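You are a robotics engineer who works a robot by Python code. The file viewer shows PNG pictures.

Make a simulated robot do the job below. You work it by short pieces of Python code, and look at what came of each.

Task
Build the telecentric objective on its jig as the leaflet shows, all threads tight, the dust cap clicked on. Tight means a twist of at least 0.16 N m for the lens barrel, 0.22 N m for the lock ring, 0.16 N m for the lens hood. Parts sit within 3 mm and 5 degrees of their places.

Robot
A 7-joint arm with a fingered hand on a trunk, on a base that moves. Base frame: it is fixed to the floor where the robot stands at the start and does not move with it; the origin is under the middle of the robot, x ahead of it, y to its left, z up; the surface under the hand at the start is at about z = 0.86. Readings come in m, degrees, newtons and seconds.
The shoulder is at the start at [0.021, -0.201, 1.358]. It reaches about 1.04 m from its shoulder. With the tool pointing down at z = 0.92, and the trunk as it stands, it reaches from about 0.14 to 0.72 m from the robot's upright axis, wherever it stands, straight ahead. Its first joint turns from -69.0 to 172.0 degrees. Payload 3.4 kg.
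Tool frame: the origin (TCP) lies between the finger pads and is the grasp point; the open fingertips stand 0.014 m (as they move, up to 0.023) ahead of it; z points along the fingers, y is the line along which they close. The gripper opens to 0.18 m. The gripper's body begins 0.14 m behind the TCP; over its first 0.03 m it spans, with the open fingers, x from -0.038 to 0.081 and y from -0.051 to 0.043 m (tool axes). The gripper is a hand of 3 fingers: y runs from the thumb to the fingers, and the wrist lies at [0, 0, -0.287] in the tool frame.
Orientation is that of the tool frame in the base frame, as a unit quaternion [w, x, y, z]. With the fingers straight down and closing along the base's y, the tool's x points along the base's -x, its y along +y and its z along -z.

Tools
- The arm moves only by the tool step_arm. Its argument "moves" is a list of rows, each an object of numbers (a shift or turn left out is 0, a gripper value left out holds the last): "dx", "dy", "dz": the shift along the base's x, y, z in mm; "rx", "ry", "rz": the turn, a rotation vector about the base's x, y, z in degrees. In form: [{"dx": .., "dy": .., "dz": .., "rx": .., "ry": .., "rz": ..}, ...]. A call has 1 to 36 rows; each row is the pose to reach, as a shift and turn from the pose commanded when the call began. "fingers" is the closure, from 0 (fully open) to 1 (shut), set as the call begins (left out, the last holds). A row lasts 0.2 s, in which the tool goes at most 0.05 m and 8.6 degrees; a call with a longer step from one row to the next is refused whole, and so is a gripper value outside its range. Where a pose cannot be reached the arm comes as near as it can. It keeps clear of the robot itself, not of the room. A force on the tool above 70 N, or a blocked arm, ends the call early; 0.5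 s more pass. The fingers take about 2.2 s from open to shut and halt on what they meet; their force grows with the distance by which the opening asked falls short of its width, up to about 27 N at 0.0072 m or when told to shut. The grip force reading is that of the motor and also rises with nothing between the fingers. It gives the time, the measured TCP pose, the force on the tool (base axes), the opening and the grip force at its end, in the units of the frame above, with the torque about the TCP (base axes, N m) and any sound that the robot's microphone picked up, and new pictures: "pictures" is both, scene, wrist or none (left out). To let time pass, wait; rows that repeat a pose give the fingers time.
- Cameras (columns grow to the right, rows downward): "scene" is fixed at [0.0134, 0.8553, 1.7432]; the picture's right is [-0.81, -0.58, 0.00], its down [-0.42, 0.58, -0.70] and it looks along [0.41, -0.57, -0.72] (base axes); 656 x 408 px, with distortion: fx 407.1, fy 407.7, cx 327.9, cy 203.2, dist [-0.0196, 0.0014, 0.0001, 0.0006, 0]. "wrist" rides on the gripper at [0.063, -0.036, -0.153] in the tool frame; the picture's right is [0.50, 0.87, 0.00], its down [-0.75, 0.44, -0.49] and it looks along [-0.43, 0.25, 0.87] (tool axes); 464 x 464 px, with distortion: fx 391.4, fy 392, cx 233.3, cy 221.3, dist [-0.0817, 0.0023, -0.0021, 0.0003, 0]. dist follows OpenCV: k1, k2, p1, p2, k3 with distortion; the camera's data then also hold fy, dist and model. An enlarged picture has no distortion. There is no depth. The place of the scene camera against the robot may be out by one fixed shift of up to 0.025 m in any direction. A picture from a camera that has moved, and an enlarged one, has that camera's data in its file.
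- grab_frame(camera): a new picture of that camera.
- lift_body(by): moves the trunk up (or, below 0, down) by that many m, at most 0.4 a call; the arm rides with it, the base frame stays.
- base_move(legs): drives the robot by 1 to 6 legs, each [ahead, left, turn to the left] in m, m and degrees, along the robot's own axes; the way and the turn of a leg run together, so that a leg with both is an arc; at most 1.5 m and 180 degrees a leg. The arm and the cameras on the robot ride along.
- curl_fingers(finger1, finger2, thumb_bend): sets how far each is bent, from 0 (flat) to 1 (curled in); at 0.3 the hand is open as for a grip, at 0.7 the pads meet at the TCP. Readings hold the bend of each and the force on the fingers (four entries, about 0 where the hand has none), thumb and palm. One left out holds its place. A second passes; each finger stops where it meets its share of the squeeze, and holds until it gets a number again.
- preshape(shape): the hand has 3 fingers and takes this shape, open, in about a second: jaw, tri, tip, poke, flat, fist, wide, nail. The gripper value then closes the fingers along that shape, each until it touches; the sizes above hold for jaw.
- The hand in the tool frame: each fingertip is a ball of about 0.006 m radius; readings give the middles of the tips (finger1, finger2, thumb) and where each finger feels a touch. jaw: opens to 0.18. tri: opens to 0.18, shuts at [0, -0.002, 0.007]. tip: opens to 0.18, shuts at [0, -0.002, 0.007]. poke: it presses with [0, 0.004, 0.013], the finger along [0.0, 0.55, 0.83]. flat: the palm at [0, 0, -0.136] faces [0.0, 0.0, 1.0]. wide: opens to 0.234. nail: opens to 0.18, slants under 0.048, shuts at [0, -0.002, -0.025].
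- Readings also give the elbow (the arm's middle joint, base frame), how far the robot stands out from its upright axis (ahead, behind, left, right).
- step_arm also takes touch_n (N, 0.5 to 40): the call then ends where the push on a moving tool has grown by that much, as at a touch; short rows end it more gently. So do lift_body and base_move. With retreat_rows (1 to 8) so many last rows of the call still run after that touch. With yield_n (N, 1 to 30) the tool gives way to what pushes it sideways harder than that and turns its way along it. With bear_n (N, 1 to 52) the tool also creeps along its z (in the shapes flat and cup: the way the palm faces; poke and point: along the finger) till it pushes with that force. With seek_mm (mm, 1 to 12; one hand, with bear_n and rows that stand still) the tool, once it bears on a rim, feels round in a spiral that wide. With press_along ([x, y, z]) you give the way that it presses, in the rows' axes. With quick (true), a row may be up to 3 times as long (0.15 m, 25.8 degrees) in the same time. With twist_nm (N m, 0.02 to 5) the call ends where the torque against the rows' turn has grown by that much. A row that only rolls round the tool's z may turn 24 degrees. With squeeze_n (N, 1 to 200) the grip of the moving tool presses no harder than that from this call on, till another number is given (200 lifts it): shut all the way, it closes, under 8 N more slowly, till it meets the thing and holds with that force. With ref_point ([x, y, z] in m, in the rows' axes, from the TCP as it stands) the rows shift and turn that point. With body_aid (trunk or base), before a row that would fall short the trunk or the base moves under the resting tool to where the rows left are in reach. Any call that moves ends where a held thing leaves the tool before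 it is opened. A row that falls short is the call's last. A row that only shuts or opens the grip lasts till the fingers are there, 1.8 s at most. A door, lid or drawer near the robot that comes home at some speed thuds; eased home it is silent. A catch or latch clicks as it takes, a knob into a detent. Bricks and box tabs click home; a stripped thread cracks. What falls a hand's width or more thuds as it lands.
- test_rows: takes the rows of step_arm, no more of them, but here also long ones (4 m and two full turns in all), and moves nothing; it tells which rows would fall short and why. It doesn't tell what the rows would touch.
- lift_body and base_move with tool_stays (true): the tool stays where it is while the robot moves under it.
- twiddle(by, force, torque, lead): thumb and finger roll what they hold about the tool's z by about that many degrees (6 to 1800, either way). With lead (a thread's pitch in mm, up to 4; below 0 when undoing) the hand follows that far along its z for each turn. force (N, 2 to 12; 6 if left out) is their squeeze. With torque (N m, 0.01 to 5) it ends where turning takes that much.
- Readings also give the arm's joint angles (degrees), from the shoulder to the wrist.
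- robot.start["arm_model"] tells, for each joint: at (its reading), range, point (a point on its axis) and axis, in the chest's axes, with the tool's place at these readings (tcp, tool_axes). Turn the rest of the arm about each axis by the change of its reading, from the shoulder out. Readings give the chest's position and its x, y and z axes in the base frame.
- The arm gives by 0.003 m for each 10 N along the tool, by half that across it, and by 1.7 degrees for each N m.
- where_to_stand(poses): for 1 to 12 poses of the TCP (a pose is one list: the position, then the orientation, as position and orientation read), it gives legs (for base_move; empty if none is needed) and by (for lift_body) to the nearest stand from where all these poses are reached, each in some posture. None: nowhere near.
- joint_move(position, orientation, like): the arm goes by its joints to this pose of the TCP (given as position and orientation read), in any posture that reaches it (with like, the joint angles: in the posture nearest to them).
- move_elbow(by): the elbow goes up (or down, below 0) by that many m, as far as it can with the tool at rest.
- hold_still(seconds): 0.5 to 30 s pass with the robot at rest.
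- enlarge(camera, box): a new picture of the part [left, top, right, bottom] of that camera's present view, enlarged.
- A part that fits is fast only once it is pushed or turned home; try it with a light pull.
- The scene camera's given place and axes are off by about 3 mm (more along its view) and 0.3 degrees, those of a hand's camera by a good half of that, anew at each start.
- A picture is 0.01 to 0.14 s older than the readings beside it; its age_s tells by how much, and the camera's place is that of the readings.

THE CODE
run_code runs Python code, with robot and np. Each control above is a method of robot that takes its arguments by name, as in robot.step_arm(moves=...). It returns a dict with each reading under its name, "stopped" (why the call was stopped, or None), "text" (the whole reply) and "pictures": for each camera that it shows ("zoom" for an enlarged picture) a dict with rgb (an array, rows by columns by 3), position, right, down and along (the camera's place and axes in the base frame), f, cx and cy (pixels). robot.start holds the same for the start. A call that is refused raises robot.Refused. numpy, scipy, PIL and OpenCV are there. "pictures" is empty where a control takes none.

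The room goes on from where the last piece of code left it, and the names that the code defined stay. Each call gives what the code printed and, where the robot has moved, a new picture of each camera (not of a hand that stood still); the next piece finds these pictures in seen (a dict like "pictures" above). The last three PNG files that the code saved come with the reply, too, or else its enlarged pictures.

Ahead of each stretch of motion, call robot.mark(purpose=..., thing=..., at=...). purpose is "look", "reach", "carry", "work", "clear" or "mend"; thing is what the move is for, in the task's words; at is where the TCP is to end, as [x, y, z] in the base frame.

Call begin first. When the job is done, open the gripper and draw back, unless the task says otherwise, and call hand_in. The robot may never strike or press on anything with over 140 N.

Request:
begin()

```text
The code runs in /workdir/runs/start0.
t: 0.0
position: [0.335, -0.0355, 1.2706]
orientation: [-0.001, 0.0, 1.0, 0.0]
wrist_force: [0.7, 0.8, 0.6]
torque: [0.0, -0.02, -0.02]
gripper_width: 0.1798
grasp_force: 0.1
shape: jaw
bend: [0.3, 0.3, 0.3]
finger forces: [0.0, 0.0, 0.0, 0.0, 0.1, 0.0]
fingertips: [[0.0824, 0.0479, 0.0069], [-0.083, 0.0483, 0.0069], [0.0001, -0.0957, 0.0072]]
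joint angles: [126.0, 33.4, -98.9, 114.4, -58.4, 88.6, 168.2]
elbow: [0.2992, -0.3852, 1.555]
trunk travel left (down, up): [-0.463, 0.079]
robot x, y, heading: [0.0021, 0.0005, 0.2]
stands out: [0.445, 0.256, 0.239, 0.462]
chest position: [0.0038, -0.0045, 1.3567]
chest axes: [[1.0, 0.0, -0.0058], [0.0, 1.0, 0.0033], [0.0058, -0.0033, 1.0]]
at 0 s; pictures: scene, wrist
```

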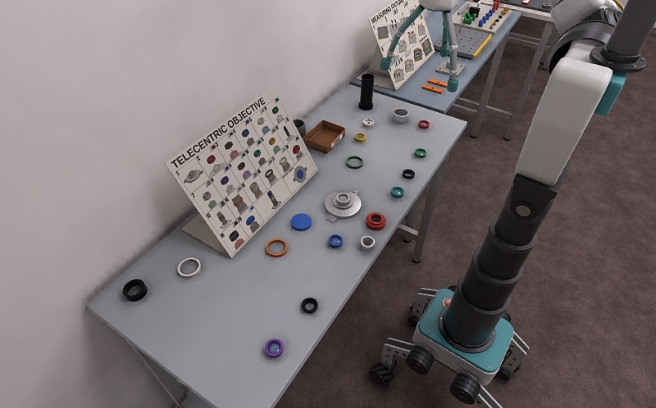

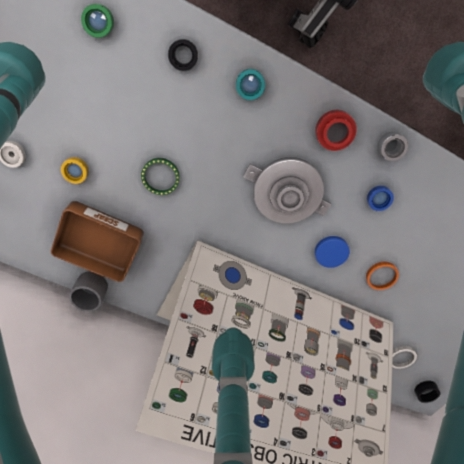

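```python
import numpy as np, cv2
from PIL import Image
print(robot.start.keys())
print(robot.start['arm_model'])
for c,p in robot.start['pictures'].items():
    print(c,{k:(v if k!='rgb' else v.shape) for k,v in p.items()})
r=robot.enlarge(camera='scene',box=[160,85,330,265])
print(r['text'])
z=r['pictures']['zoom']
print({k:(v if k!='rgb' else v.shape) for k,v in z.items()})
```

```text
dict_keys(['stopped', 'text', 't', 'position', 'orientation', 'wrist_force', 'torque', 'gripper_width', 'grasp_force', 'shape', 'bend', 'finger forces', 'fingertips', 'joint angles', 'elbow', 'trunk travel left (down, up)', 'robot x, y, heading', 'stands out', 'chest position', 'chest axes', 'pictures', 'arm_model'])
{'at': [126.02, 33.36, -98.89, 114.43, -58.39, 88.58, 168.22], 'range': [[-66.0, 170.0], [-23.0, 147.0], [-147.0, 147.0], [2.0, 144.0], [-164.0, 164.0], [-115.0, 115.0], [-172.0, 172.0]], 'point': [[0.0167, -0.1215, 0.001], [0.0167, -0.1965, 0.0012], [0.0945, -0.2598, 0.0583], [0.2931, -0.3809, 0.1978], [0.343, -0.2748, 0.2115], [0.3272, -0.0249, 0.2041], [0.3276, -0.0252, 0.1491]], 'axis': [[0.0, -1.0, 0.0033], [0.5901, -0.0027, -0.8073], [0.6743, -0.5483, 0.4947], [-0.5143, 0.1319, 0.8474], [0.2036, 0.9786, -0.0288], [-0.9791, 0.2035, -0.0074], [0.0065, -0.0054, -1.0]], 'slides': [False, False, False, False, False, False, False], 'tcp': [0.3291, -0.0264, -0.0831], 'tool_axes': [[-1.0, -0.0007, -0.0065], [-0.0006, 1.0, -0.0054], [0.0065, -0.0054, -1.0]]}
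scene {'position': array([0.0134, 0.8553, 1.7432]), 'right': array([-0.8132, -0.5819,  0.    ]), 'down': array([-0.4167,  0.5824, -0.698 ]), 'along': array([ 0.4062, -0.5676, -0.7161]), 'f': 407.1, 'cx': 327.9, 'cy': 203.2, 'fy': 407.7, 'dist': array([-0.0196,  0.0014,  0.0001,  0.0006,  0.    ]), 'model': 'radial', 'age_s': 0.093, 'rgb': (408, 656, 3)}
wrist {'position': array([ 0.2745, -0.0721,  1.4253]), 'right': array([-0.5006,  0.8657,  0.0021]), 'down': array([0.7539, 0.4347, 0.4927]), 'along': array([ 0.4256,  0.2482, -0.8702]), 'f': 391.4, 'cx': 233.3, 'cy': 221.3, 'fy': 392.0, 'dist': array([-0.0817,  0.0023, -0.0021,  0.0003,  0.    ]), 'model': 'radial', 'age_s': 0.033, 'rgb': (464, 464, 3)}
2.28 times; it has an f, cx and cy of its own
{'position': array([0.0134, 0.8553, 1.7432]), 'right': array([-0.8132, -0.5819,  0.    ]), 'down': array([-0.4167,  0.5824, -0.698 ]), 'along': array([ 0.4062, -0.5676, -0.7161]), 'f': 927.7, 'cx': 517.9, 'cy': 270.3, 'age_s': 0.093, 'rgb': (412, 656, 3)}
at 0 s; pictures: 002_zoom.png
```

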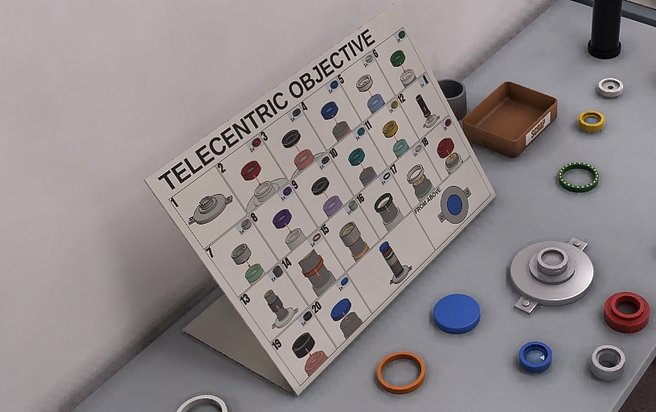

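```python
Z={}
def enl(cam,box,name=None):
    r=robot.enlarge(camera=cam,box=[int(b) for b in box])
    z=r['pictures']['zoom']
    if name: Z[name]=z
    return z
def rot180(im): return np.ascontiguousarray(im[::-1,::-1])
z=enl('wrist',[135,225,405,464],'w_leaf')
Image.fromarray(rot180(z['rgb'])).resize((928,int(928*z['rgb'].shape[0]/z['rgb'].shape[1])),Image.LANCZOS).save('a.png')
print(z['rgb'].shape)
```

```text
(464, 464, 3)
at 0 s; pictures: a.png
```

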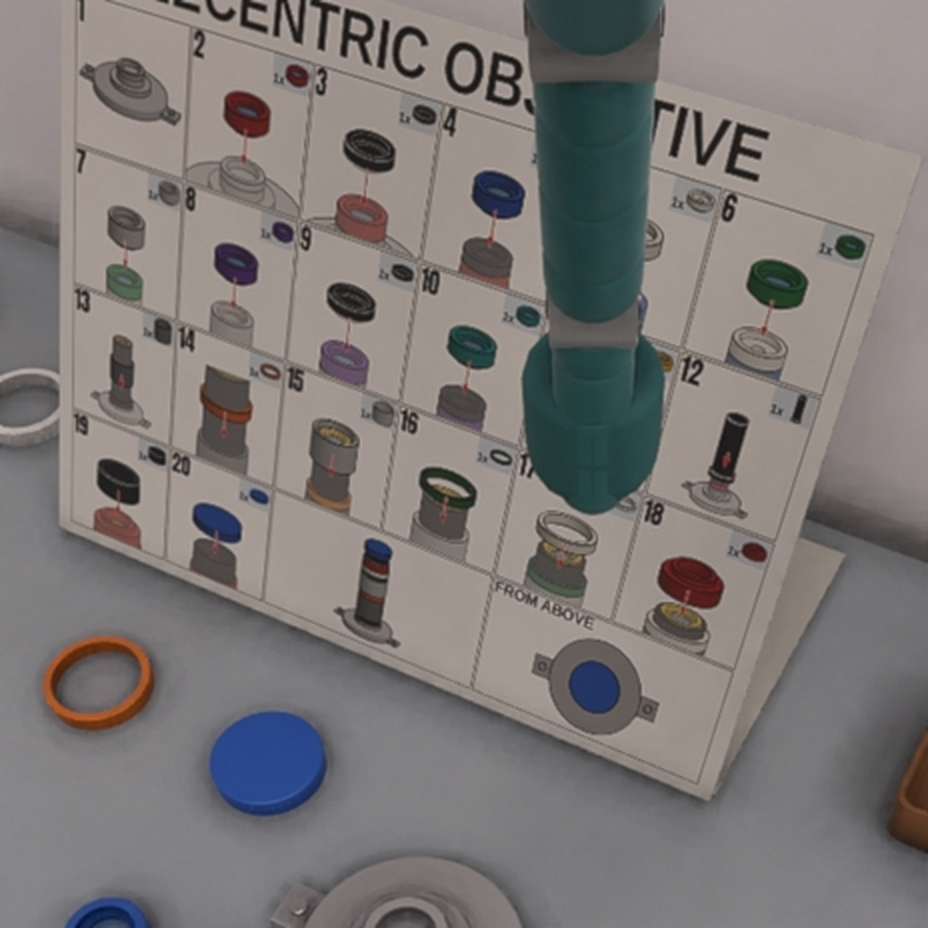

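```python
def mosaic(ims,ncol,name):
    h=max(i.shape[0] for i in ims); w=max(i.shape[1] for i in ims)
    nr=(len(ims)+ncol-1)//ncol
    M=np.zeros((nr*h,ncol*w,3),np.uint8)
    for k,i in enumerate(ims):
        M[(k//ncol)*h:(k//ncol)*h+i.shape[0],(k%ncol)*w:(k%ncol)*w+i.shape[1]]=i
    Image.fromarray(M).save(name); return M
def cell(cx,cy,s=77):
    x0=int(np.clip(cx-s/2,0,464-s)); y0=int(np.clip(cy-s/2,0,464-s))
    return rot180(enl('wrist',[x0,y0,x0+s,y0+s])['rgb'])
ims=[cell(355,430),cell(292,420),cell(200,385), cell(355,385),cell(292,370),cell(200,335)]
mosaic(ims,3,'a.png')
ims=[cell(355,340),cell(292,330),cell(235,310), cell(355,310),cell(292,295),cell(215,290)]
mosaic(ims,3,'b.png')
```

```text
at 0 s; pictures: a.png, b.png
```

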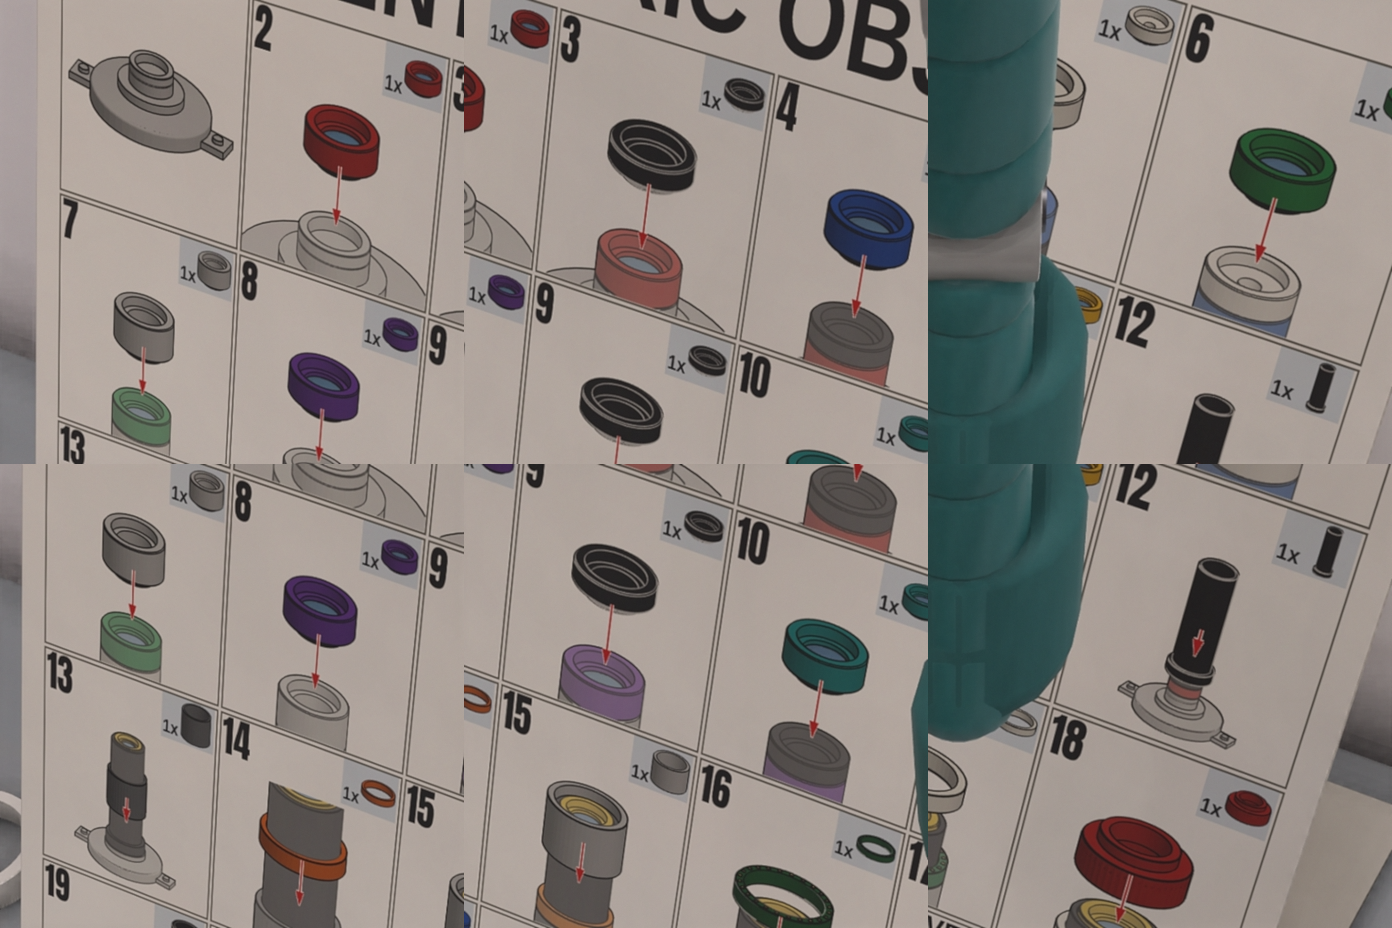

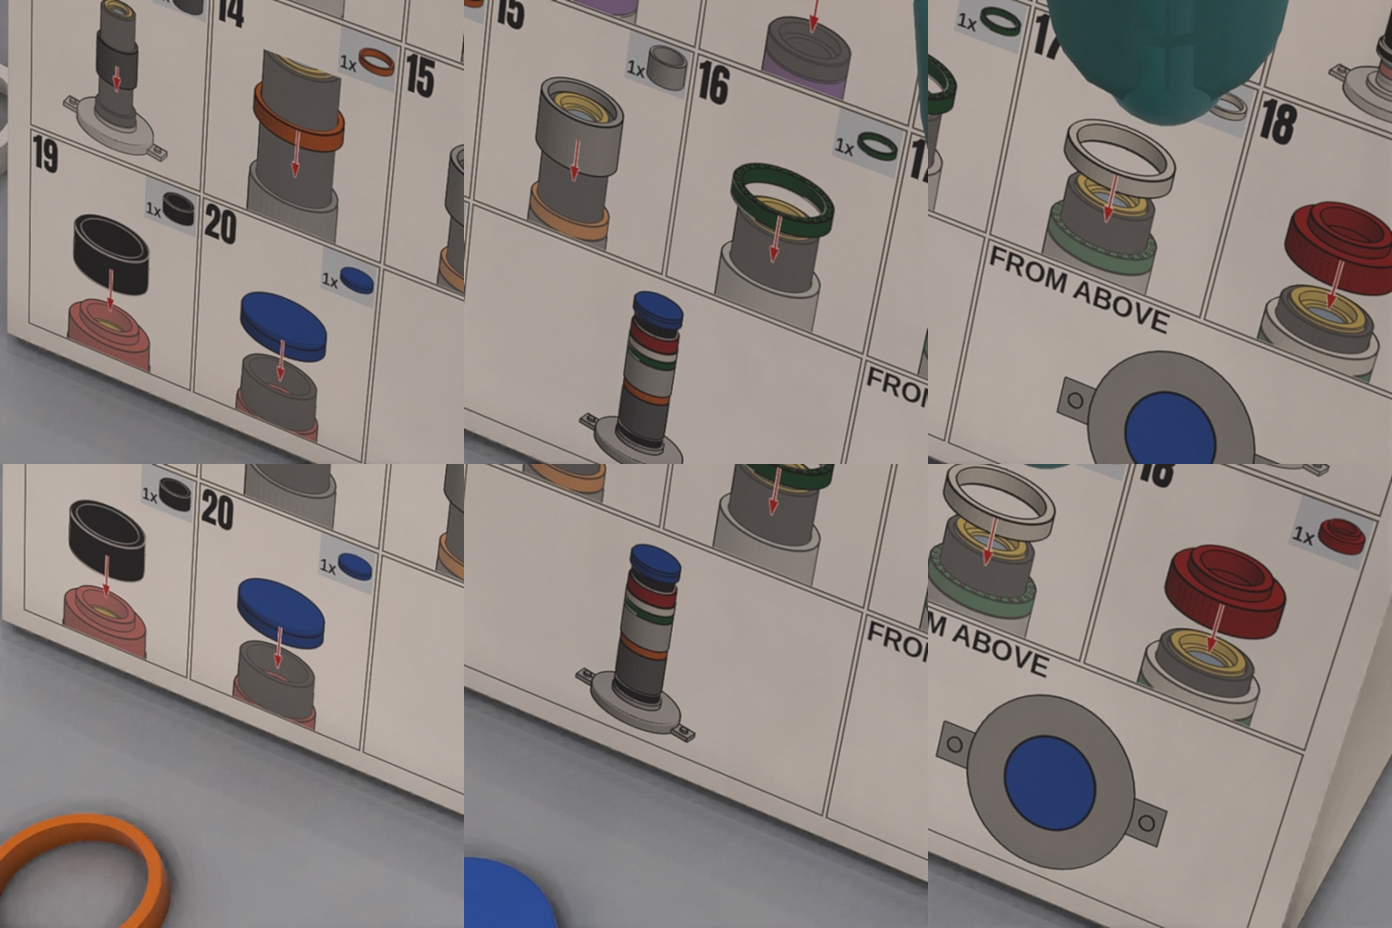

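```python
def sc(cx,cy,w=109,name=None):
    h=w*408/656
    x0=int(np.clip(cx-w/2,0,656-w)); y0=int(np.clip(cy-h/2,0,408-h))
    return enl('scene',[x0,y0,x0+w,y0+int(round(h))],name)['rgb']
ims=[sc(255,135),sc(360,95,name='s1'),sc(400,130,name='s2'),sc(380,175,name='s3')]
mosaic(ims,2,'a.png')
ims=[sc(350,215,name='s4'),sc(295,235,name='s5'),sc(162,278,name='s6'),sc(292,326,name='s7')]
mosaic(ims,2,'b.png')
```

```text
at 0 s; pictures: a.png, b.png
```

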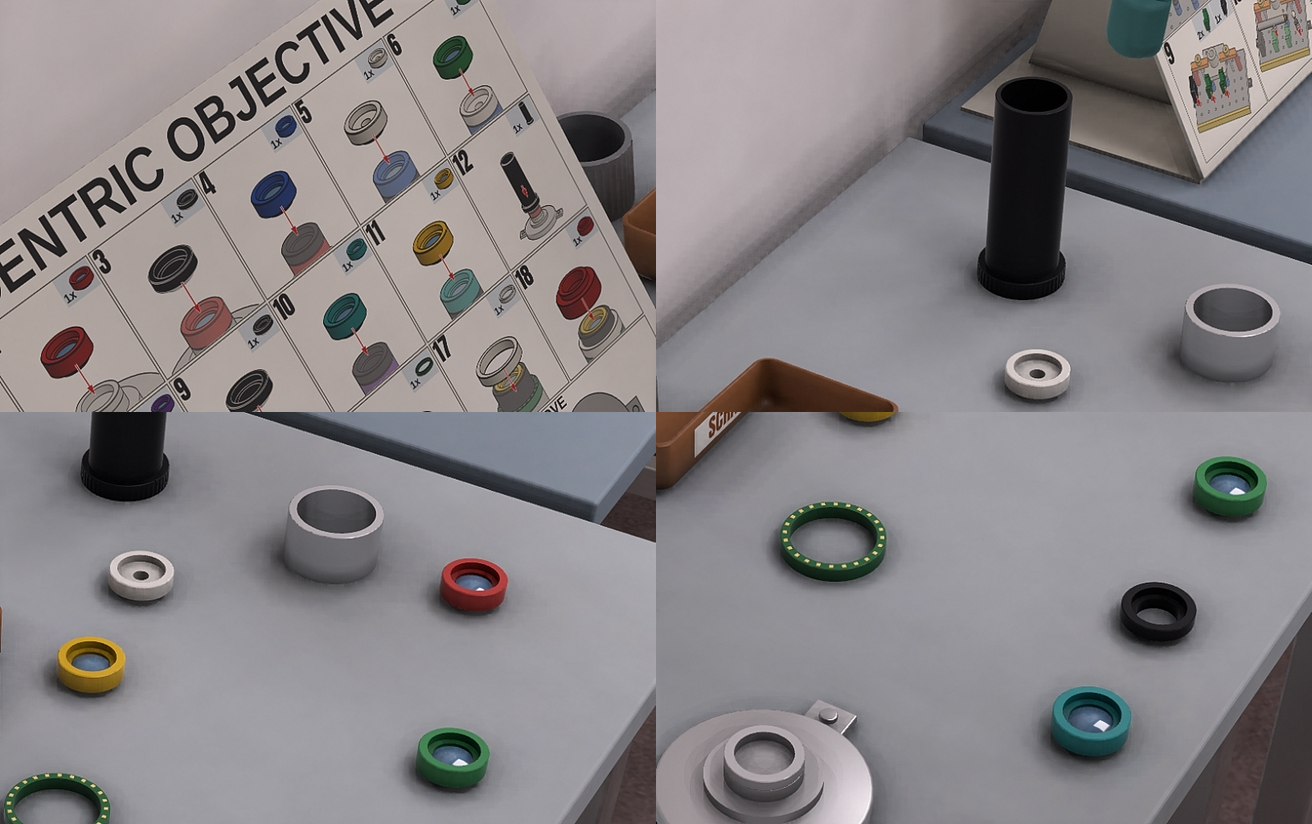

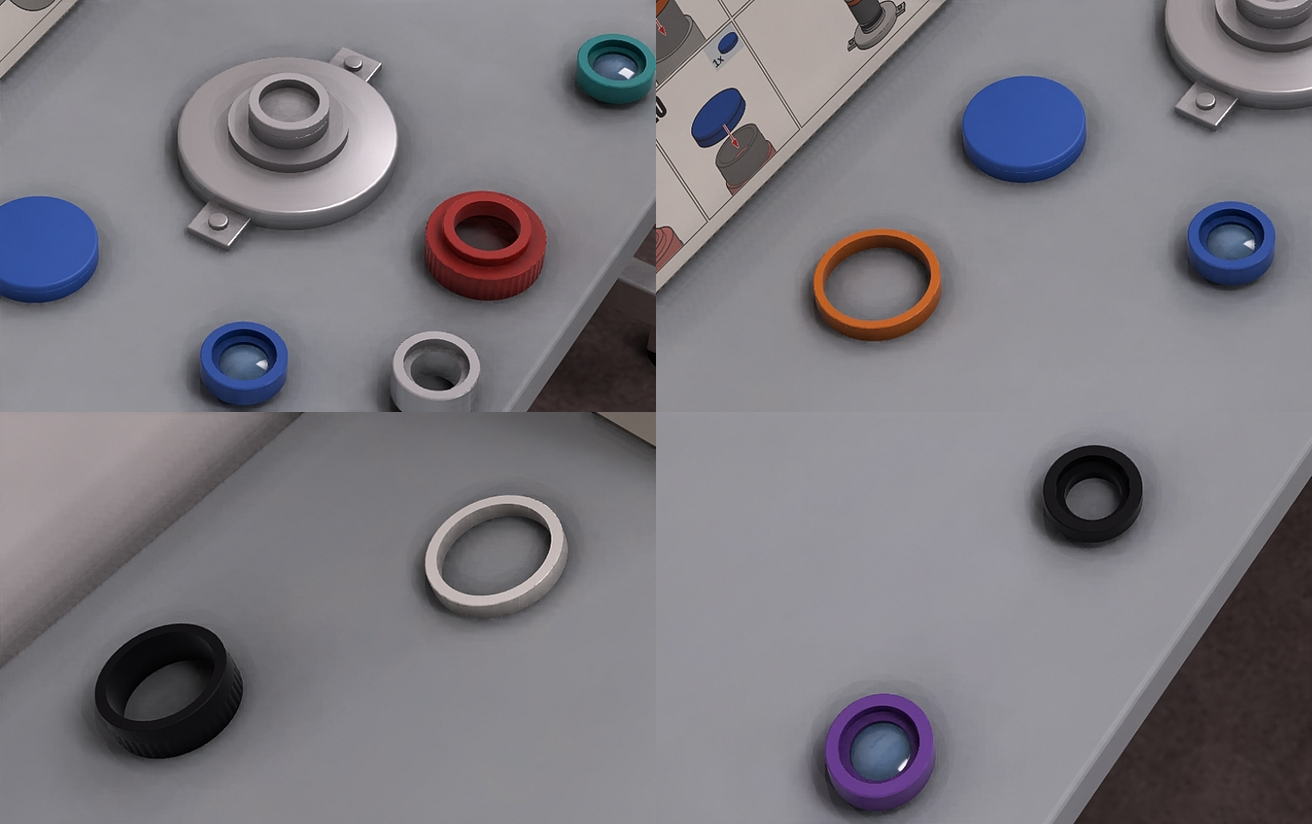

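```python
def ray(p,u,v):
    fy=p.get('fy',p['f'])
    if 'dist' in p and p['dist'] is not None:
        K=np.array([[p['f'],0,p['cx']],[0,fy,p['cy']],[0,0,1.]])
        x,y=cv2.undistortPoints(np.array([[[u,v]]],float),K,np.array(p['dist'],float))[0,0]
    else:
        x=(u-p['cx'])/p['f']; y=(v-p['cy'])/fy
    d=np.array(p['along'])+x*np.array(p['right'])+y*np.array(p['down'])
    return np.array(p['position']),d/np.linalg.norm(d)
def onz(p,u,v,z):
    o,d=ray(p,u,v); return o+d*(z-o[2])/d[2]
def proj(p,P):
    P=np.atleast_2d(P)-np.array(p['position'])
    x=P@p['right']; y=P@p['down']; zz=P@p['along']
    x=x/zz;y=y/zz
    if 'dist' in p and p['dist'] is not None:
        k1,k2,p1,p2,k3=p['dist']; r2=x*x+y*y
        s=1+k1*r2+k2*r2*r2+k3*r2**3
        x,y=x*s+2*p1*x*y+p2*(r2+2*x*x), y*s+p1*(r2+2*y*y)+2*p2*x*y
    return np.stack([p['cx']+p['f']*x,p['cy']+p.get('fy',p['f'])*y],1)
def tri(obs):
    A=np.zeros((3,3));b=np.zeros(3)
    for p,u,v in obs:
        o,d=ray(p,u,v); M=np.eye(3)-np.outer(d,d); A+=M;b+=M@o
    X=np.linalg.solve(A,b)
    return X,[np.linalg.norm(np.cross(X-ray(p,u,v)[0],ray(p,u,v)[1])) for p,u,v in obs]
S0=robot.start['pictures']['scene'];W0=robot.start['pictures']['wrist']
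px={'red':(423.5,123),'green':(419.5,152),'blk1':(408,172.5),'teal':(397,190),'white':(368.5,121),'yellow':(360,136),'silver':(367.5,240),'blue':(335.5,239),'blk2':(309.5,303.5),'purple':(273.5,346.5),
'barrel':(367,106),'grip':(298,125),'orange':(276.5,246.5),'sleeve':(400.5,112),'led':(355,161),'diff':(189,265.5),'lock':(376,217),'hood':(134,287),'cap':(301,220),'jig':(343,197)}
for k,(u,v) in px.items(): print(k,onz(S0,u,v,0.875).round(3))
for k,(u,v) in {'green':(97,21),'blk1':(182,54),'teal':(250,84),'yellow':(74,171),'led':(160,177),'cap':(332,251),'orange':(382,276),'blue':(379,198),'jig':(290,198)}.items():
    print(k,tri([(S0,*px[k]),(W0,u,v)]),onz(W0,u,v,0.875).round(3))
```

```text
red [ 0.459 -0.374  0.875]
green [ 0.394 -0.211  0.875]
blk1 [ 0.377 -0.095  0.875]
teal [ 0.366 -0.003  0.875]
white [ 0.631 -0.266  0.875]
yellow [ 0.607 -0.17   0.875]
silver [0.336 0.218 0.875]
blue [0.409 0.266 0.875]
blk2 [0.346 0.466 0.875]
purple [0.346 0.599 0.875]
barrel [ 0.689 -0.35   0.875]
grip [ 0.828 -0.094  0.875]
orange [0.524 0.381 0.875]
sleeve [ 0.563 -0.389  0.875]
led [ 0.546 -0.044  0.875]
diff [0.668 0.561 0.875]
lock [0.361 0.132 0.875]
hood [0.73  0.685 0.875]
cap [0.529 0.267 0.875]
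jig [0.484 0.119 0.875]
green (array([ 0.3849145 , -0.21214143,  0.87506139]), [np.float64(0.008962004664951964), np.float64(0.008962004664951865)]) [ 0.376 -0.214  0.875]
blk1 (array([ 0.3681188 , -0.09805365,  0.8727725 ]), [np.float64(0.009190179083271634), np.float64(0.00919017908327147)]) [ 0.359 -0.1    0.875]
teal (array([ 3.55636954e-01, -6.02427508e-04,  8.77763086e-01]), [np.float64(0.00901570426834727), np.float64(0.009015704268347295)]) [ 0.347 -0.003  0.875]
yellow (array([ 0.60000352, -0.17033237,  0.87142471]), [np.float64(0.0077272382549631565), np.float64(0.007727238254963121)]) [ 0.589 -0.17   0.875]
led (array([ 0.54328473, -0.04937186,  0.86742861]), [np.float64(0.006640057820347545), np.float64(0.00664005782034727)]) [ 0.532 -0.051  0.875]
cap (array([0.52165106, 0.26530654, 0.87068967]), [np.float64(0.009017902827753194), np.float64(0.009017902827752965)]) [0.51  0.259 0.875]
orange (array([0.51855488, 0.3786356 , 0.86961365]), [np.float64(0.007378205778858105), np.float64(0.007378205778858231)]) [0.508 0.371 0.875]
blue (array([0.40038811, 0.26656013, 0.87485214]), [np.float64(0.008280421183433796), np.float64(0.008280421183433829)]) [0.392 0.263 0.875]
jig (array([0.46515347, 0.13611706, 0.89323441]), [np.float64(0.007988484911032968), np.float64(0.007988484911033013)]) [0.463 0.141 0.875]
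at 0 s; pictures: none, as the robot has not moved
```

```python
def zoom_at(cam,P,pic=None,w=None):
    pic=pic if pic is not None else robot.grab_frame(camera=cam)['pictures'][cam]
    u,v=proj(pic,P)[0]
    if cam=='scene':
        w=w or 109;h=int(round(w*408/656));W,H=656,408
    else:
        w=w or 77;h=w;W,H=464,464
    x0=int(np.clip(round(u-w/2),0,W-w)); y0=int(np.clip(round(v-h/2),0,H-h))
    return enl(cam,[x0,y0,x0+w,y0+h])
ZS={};ZW={}
for k,(u,v) in px.items():
    P=onz(S0,u,v,0.875)
    if k=='barrel': P=P+[0,0,0.06]
    ZS[k]=zoom_at('scene',P,S0)
wpx={'green':(97,21),'blk1':(182,54),'teal':(250,84),'yellow':(74,171),'led':(160,177),'cap':(332,251),'orange':(382,276),'blue':(379,198),'jig':(288,192),'lock':(335,130),'silver':(394,147),'white':(11,154),'grip':(89,291),'hood':(428,391)}
for k,(u,v) in wpx.items():
    ZW[k]=zoom_at('wrist',onz(W0,u,v,0.875),W0,w=100 if k=='jig' else 77)
ks=list(ZW)
mosaic([ZW[k]['rgb'] for k in ks[:6]],3,'a.png')
mosaic([ZW[k]['rgb'] for k in ks[6:12]],3,'b.png')
mosaic([ZW[k]['rgb'] for k in ks[12:]]+[ZS['grip']['rgb'][:,100:564]],3,'c.png')
```

```text
at 0 s; pictures: a.png, b.png, c.png
```

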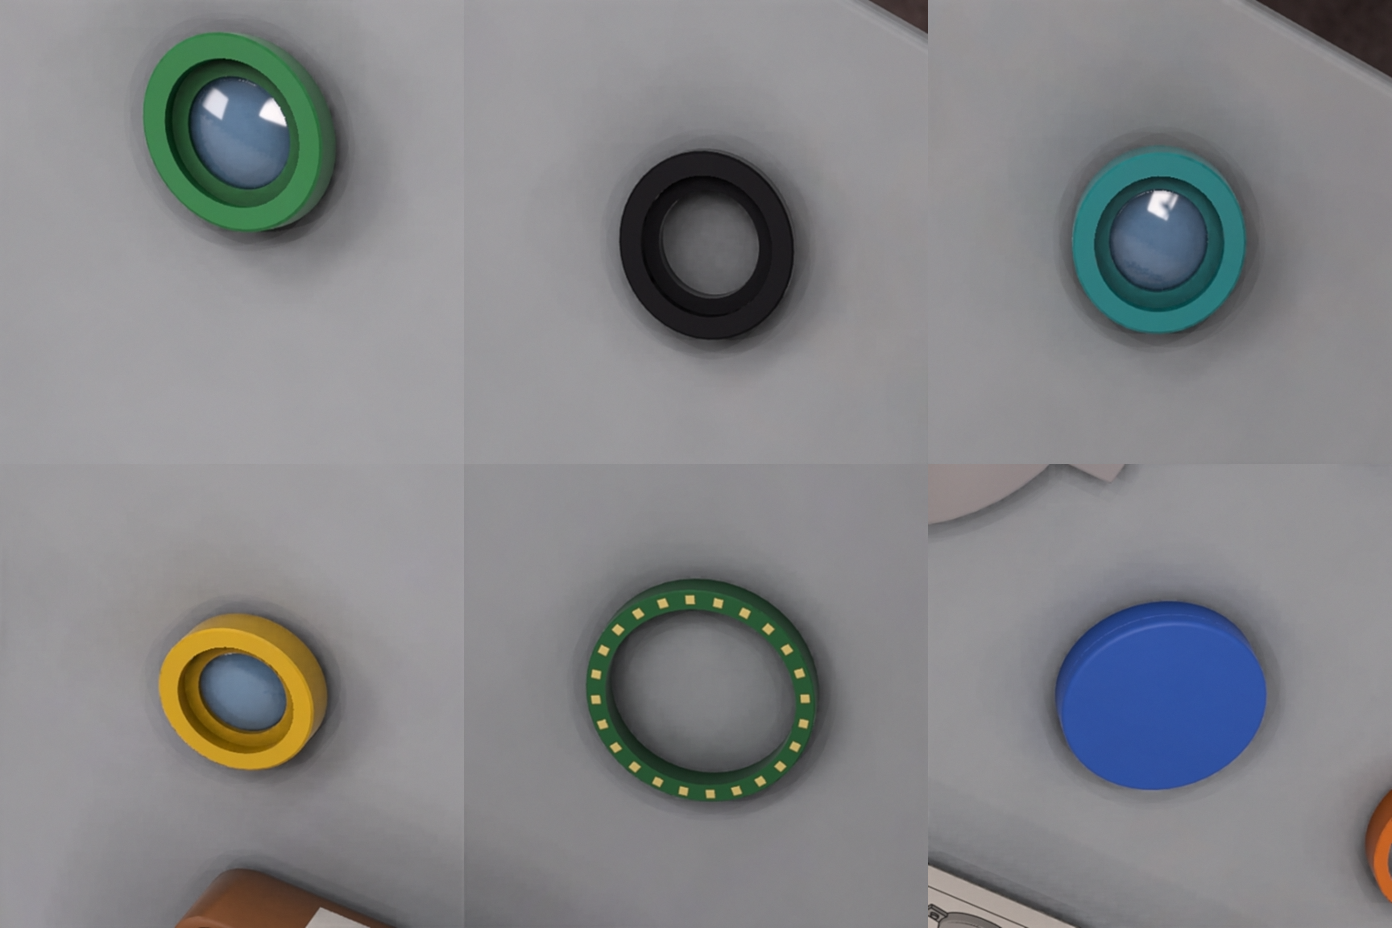

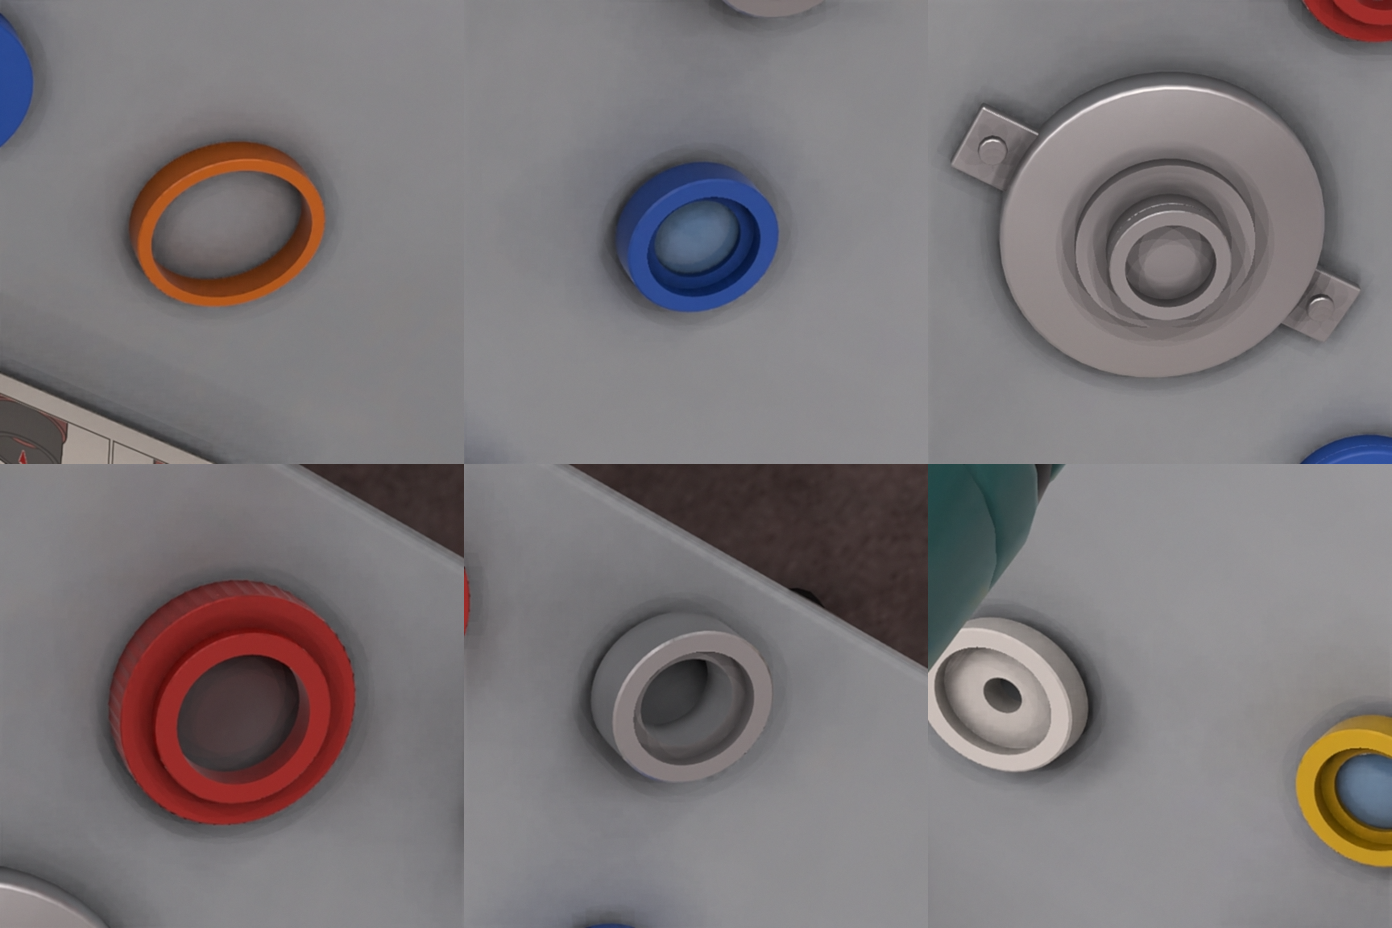

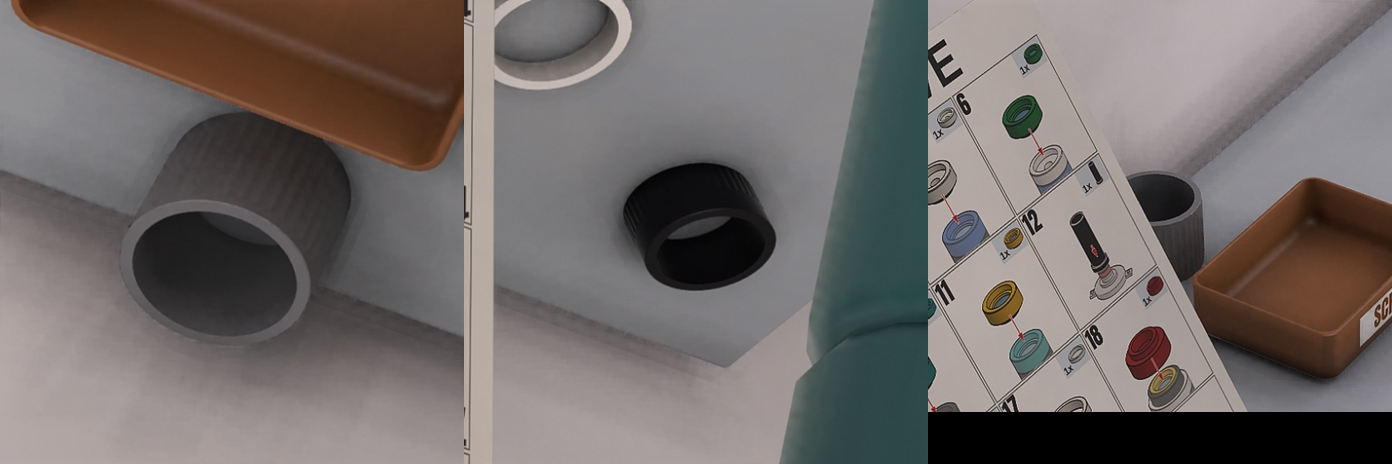

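```python
from scipy.ndimage import map_coordinates, gaussian_filter, gaussian_filter1d
from scipy.optimize import least_squares, minimize
from scipy.spatial.transform import Rotation as Rot
def prep(p,gam=0.6,sig=0.8):
    im=(p['rgb'].astype(float)/255)**gam*255
    return gaussian_filter(im,(sig,sig,0))
def samp(im,uv):
    return np.stack([map_coordinates(im[...,c],[uv[:,1],uv[:,0]],order=1,mode='nearest') for c in range(3)],-1)
def basis(n):
    n=np.array(n,float);n/=np.linalg.norm(n)
    a=np.cross([0,1,0],n);a/=np.linalg.norm(a);b=np.cross(n,a);return a,b,n
def circ(C,r,th,n=(0,0,1)):
    a,b,_=basis(n)
    return np.array(C)+np.outer(r*np.cos(th),a)+np.outer(r*np.sin(th),b)
def rectify(p,C,half=0.04,res=0.0002,im=None):
    im=prep(p) if im is None else im
    g=np.arange(-half,half+1e-9,res)
    X,Y=np.meshgrid(g,g,indexing='ij')
    P=np.stack([C[0]+X.ravel(),C[1]+Y.ravel(),np.full(X.size,C[2])],1)
    return samp(im,proj(p,P)).reshape(len(g),len(g),3),g
def search(p,C,rs,rng=0.008,step=0.0003,cap=6):
    # centre of concentric circles with radii rs on plane z=C[2]
    im=prep(p);half=max(rs)+rng+0.002;res=step/1.5
    R,g=rectify(p,C,half,res,im)
    gx=np.gradient(R,axis=0);gy=np.gradient(R,axis=1)
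    th=np.linspace(0,2*np.pi,90,endpoint=False)
    o=np.arange(-rng,rng+1e-9,step);OX,OY=np.meshgrid(o,o,indexing='ij');S=np.zeros(OX.shape)
    for t in th:
        G=np.sqrt(np.minimum(np.linalg.norm(gx*np.cos(t)+gy*np.sin(t),axis=-1),cap*4))
        for r in rs:
            S+=map_coordinates(G,[(OX+r*np.cos(t)+half)/res,(OY+r*np.sin(t)+half)/res],order=1,mode='nearest')
    i=np.unravel_index(S.argmax(),S.shape)
    return np.array([C[0]+OX[i],C[1]+OY[i],C[2]])
def edges(p,C,r,win=0.001,n=(0,0,1),N=120,im=None,minm=1.0):
    im=prep(p) if im is None else im
    th=np.linspace(0,2*np.pi,N,endpoint=False)
    ds=np.linspace(-win,win,41)
    UV=np.stack([proj(p,circ(C,r+d,th,n)) for d in ds],1)
    V=samp(im,UV.reshape(-1,2)).reshape(N,len(ds),3)
    sp=np.linalg.norm(UV[:,1]-UV[:,0],axis=-1)
    G=np.linalg.norm(np.gradient(V,axis=1),axis=-1)/sp[:,None]
    out=[]
    H,W=im.shape[:2]
    for i in range(N):
        j=G[i].argmax()
        if j<2 or j>len(ds)-3 or G[i,j]<minm: continue
        w=np.clip(G[i]-0.7*G[i,j],0,None)
        lo=j
        while lo>0 and w[lo-1]>0: lo-=1
        hi=j
        while hi<len(ds)-1 and w[hi+1]>0: hi+=1
        uv=(UV[i,lo:hi+1]*w[lo:hi+1,None]).sum(0)/w[lo:hi+1].sum()
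        if 2<uv[0]<W-3 and 2<uv[1]<H-3: out.append(uv)
    return np.array(out).reshape(-1,2)
def rays(p,uv):
    fy=p.get('fy',p['f'])
    if p.get('dist') is not None:
        K=np.array([[p['f'],0,p['cx']],[0,fy,p['cy']],[0,0,1.]])
        xy=cv2.undistortPoints(uv.reshape(-1,1,2).astype(float),K,np.array(p['dist'],float))[:,0]
    else: xy=np.stack([(uv[:,0]-p['cx'])/p['f'],(uv[:,1]-p['cy'])/fy],1)
    return np.array(p['along'])+np.outer(xy[:,0],p['right'])+np.outer(xy[:,1],p['down'])
def cres(o,D,C,r,n=(0,0,1)):
    n=np.array(n,float);n/=np.linalg.norm(n)
    t=((C-o)@n)/(D@n); Q=o+D*t[:,None]
    return np.linalg.norm(Q-C,axis=1)-r
def fitc(p,C,rs,wins=(0.001,0.0006,0.0004),fs=0.0001):
    # free centre xy and radii on the plane z
    im=prep(p);C=np.array(C,float);rs=list(rs);o=np.array(p['position'])
    for win in wins:
        E=[edges(p,C,r,win,im=im) for r in rs];D=[rays(p,e) for e in E]
        def f(x): return np.concatenate([cres(o,d,np.array([x[0],x[1],C[2]]),x[2+i]) for i,d in enumerate(D)])
        s=least_squares(f,[C[0],C[1]]+rs,loss='cauchy',f_scale=fs,x_scale=0.001)
        C[:2]=s.x[:2];rs=list(s.x[2:])
    return C,np.array(rs),E,np.median(np.abs(s.fun))
def draw(p,circles,pts=None):
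    im=p['rgb'].copy()
    th=np.linspace(0,2*np.pi,60)
    for c in circles:
        for uv in proj(p,circ(c[0],c[1],th,c[2] if len(c)>2 else (0,0,1))):
            cv2.circle(im,(int(round(uv[0])),int(round(uv[1]))),1,(255,255,0),-1)
    return im
# radii look
ims=[]
for k in ['teal','blk1','led','orange','lock','jig']:
    z={'jig':0.895,'lock':0.885}.get(k,0.872)
    C=onz(W0,*wpx[k],z)
    R,g=rectify(ZW[k],C,0.04,0.0002,ZW[k]['rgb'].astype(float))
    R=R.astype(np.uint8).copy()
    for t in range(0,401,50): R[t,:6]=255;R[:6,t]=255
    ims.append(R)
mosaic(ims,3,'a.png');
```

```text
at 0 s; pictures: a.png
```

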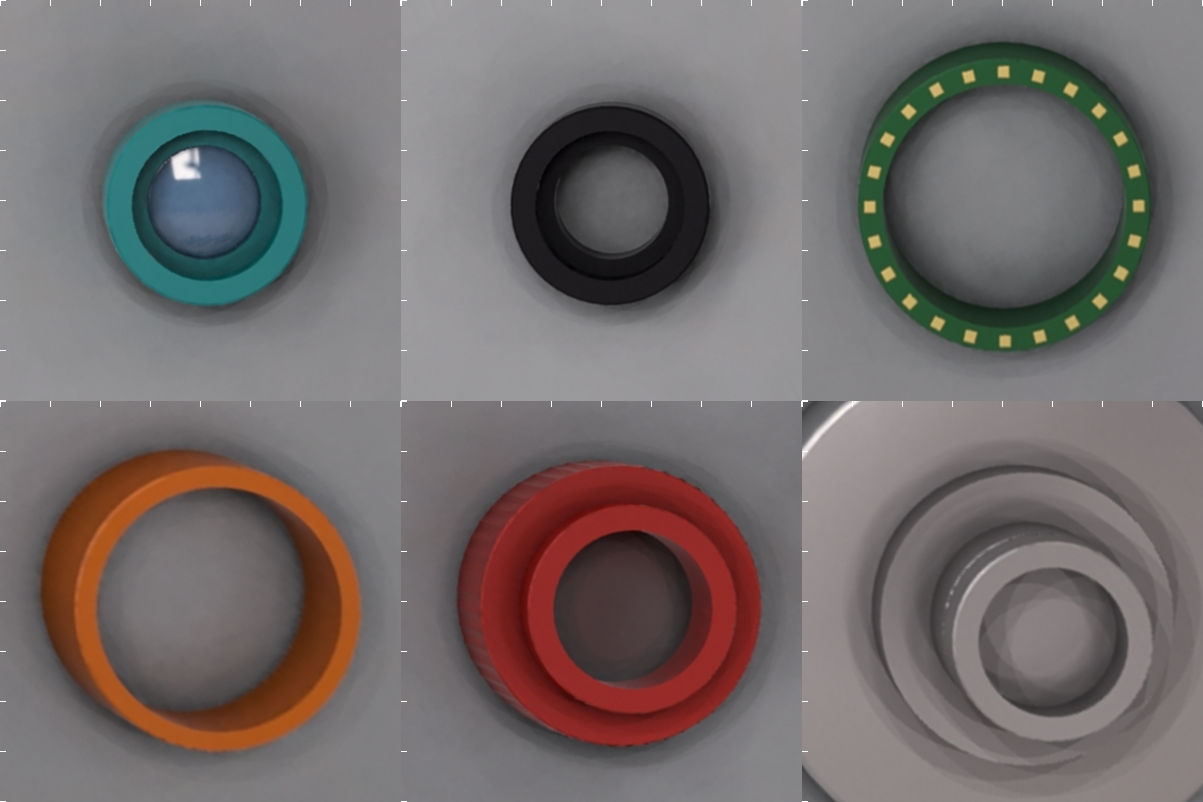

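```python
cells=['red','blk1','blue','white','green','silver','purple','blk2','teal','yellow']
RS={k:[0.015,0.020] for k in cells}; RS['jig']=[0.015,0.020]
RS.update(led=[0.0245,0.029],orange=[0.0245,0.0285],diff=[0.0245,0.029],sleeve=[0.0245,0.029],grip=[0.0245,0.029],lock=[0.016,0.021],hood=[0.021,0.026],cap=[0.029],barrel=[0.021,0.024])
ZT={k:0.876 for k in px}; ZT.update(jig=0.895,silver=0.885,lock=0.887,sleeve=0.9,grip=0.92,hood=0.884,barrel=1.01,led=0.869,orange=0.869,diff=0.869,cap=0.872,blk1=0.872,blk2=0.872,white=0.872)
px['barrel']=(367,76);px['grip']=(296,123);px['sleeve']=(400.5,112.5)
wpx['grip']=(86,299);wpx['hood']=(430,394);wpx['silver']=(396,149);wpx['lock']=(337,133);wpx['jig']=(292,199);wpx['white']=(11,156)
FS={};FW={};ims=[];imw=[]
for k in px:
    C=search(ZS[k],onz(S0,*px[k],ZT[k]),RS[k],rng=0.006)
    C,rs,E,e=fitc(ZS[k],C,RS[k]);FS[k]=(C,rs,E)
    s=f"{k:7s} S {C.round(4)} {(rs*1000).round(2)} {e*1000:.2f}"
    u,v=proj(ZS[k],C)[0].astype(int);d=draw(ZS[k],[(C,r) for r in rs]);d=np.pad(d,((100,100),(100,100),(0,0)));ims.append(d[v:v+200,u:u+200])
    if k in ZW:
        C=search(ZW[k],onz(W0,*wpx[k],ZT[k]),RS[k],rng=0.006)
        C,rs,E,e=fitc(ZW[k],C,RS[k]);FW[k]=(C,rs,E)
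        s+=f" | W {C.round(4)} {(rs*1000).round(2)} {e*1000:.2f} d {((C-FS[k][0])*1000).round(1)}"
        u,v=proj(ZW[k],C)[0].astype(int);d=draw(ZW[k],[(C,r) for r in rs]);d=np.pad(d,((130,130),(130,130),(0,0)));imw.append(d[v:v+260,u:u+260])
    print(s)
mosaic(ims,7,'a.png');mosaic(imw,5,'b.png');
```

```text
red     S [ 0.4572 -0.3736  0.876 ] [14.9  19.59] 0.04
green   S [ 0.3915 -0.2134  0.876 ] [14.94 19.71] 0.05 | W [ 0.3764 -0.2149  0.876 ] [14.9  19.84] 0.03 d [-15.1  -1.4   0. ]
blk1    S [ 0.3752 -0.097   0.872 ] [14.93 19.58] 0.05 | W [ 0.3603 -0.0985  0.872 ] [14.94 19.91] 0.03 d [-14.9  -1.5   0. ]
teal    S [3.628e-01 3.000e-04 8.760e-01] [14.91 19.75] 0.05 | W [ 0.348  -0.0014  0.876 ] [14.95 19.94] 0.05 d [-14.8  -1.7   0. ]
white   S [ 0.6308 -0.2664  0.872 ] [14.96 19.93] 0.06 | W [ 0.6157 -0.2668  0.872 ] [14.96 20.3 ] 0.04 d [-15.1  -0.3   0. ]
yellow  S [ 0.605  -0.1677  0.876 ] [14.9  19.58] 0.03 | W [ 0.5904 -0.1698  0.876 ] [14.93 19.7 ] 0.06 d [-14.6  -2.1   0. ]
silver  S [0.3296 0.2298 0.885 ] [14.91 19.44] 0.06 | W [0.3156 0.2247 0.885 ] [14.91 20.09] 0.05 d [-14.   -5.1   0. ]
blue    S [0.4074 0.2692 0.876 ] [14.94 19.87] 0.07 | W [0.3927 0.2681 0.876 ] [15.   19.88] 0.07 d [-14.7  -1.1   0. ]
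blk2    S [0.3457 0.4673 0.872 ] [15.   19.91] 0.10
purple  S [0.344  0.5994 0.876 ] [14.95 19.87] 0.06
barrel  S [ 0.6836 -0.3297  1.01  ] [20.21 23.28] 0.07
grip    S [ 0.7944 -0.0498  0.92  ] [23.98 28.33] 0.04 | W [ 0.7799 -0.0702  0.92  ] [23.71 27.85] 0.06 d [-14.5 -20.5   0. ]
orange  S [0.5265 0.3782 0.869 ] [24.44 28.36] 0.05 | W [0.5123 0.3789 0.869 ] [24.37 28.66] 0.04 d [-14.2   0.7   0. ]
sleeve  S [ 0.5454 -0.353   0.9   ] [24.22 28.92] 0.04
led     S [ 0.5509 -0.048   0.869 ] [24.35 29.34] 0.06 | W [ 0.5326 -0.0502  0.869 ] [24.26 29.21] 0.06 d [-18.3  -2.2   0. ]
diff    S [0.67   0.5614 0.869 ] [24.43 29.47] 0.08
lock    S [0.3538 0.1459 0.887 ] [15.79 20.88] 0.06 | W [0.3402 0.1379 0.887 ] [15.81 20.78] 0.08 d [-13.5  -7.9   0. ]
hood    S [0.7211 0.6893 0.884 ] [21.53 25.84] 0.07 | W [0.7102 0.6903 0.884 ] [21.51 25.74] 0.06 d [-10.9   1.    0. ]
cap     S [0.5294 0.267  0.872 ] [29.13] 0.03 | W [0.5155 0.2652 0.872 ] [29.32] 0.04 d [-14.   -1.8   0. ]
jig     S [0.4721 0.1379 0.895 ] [14.9 19.7] 0.05 | W [0.4575 0.135  0.895 ] [14.92 19.95] 0.09 d [-14.6  -3.    0. ]
at 0 s; pictures: a.png, b.png
```

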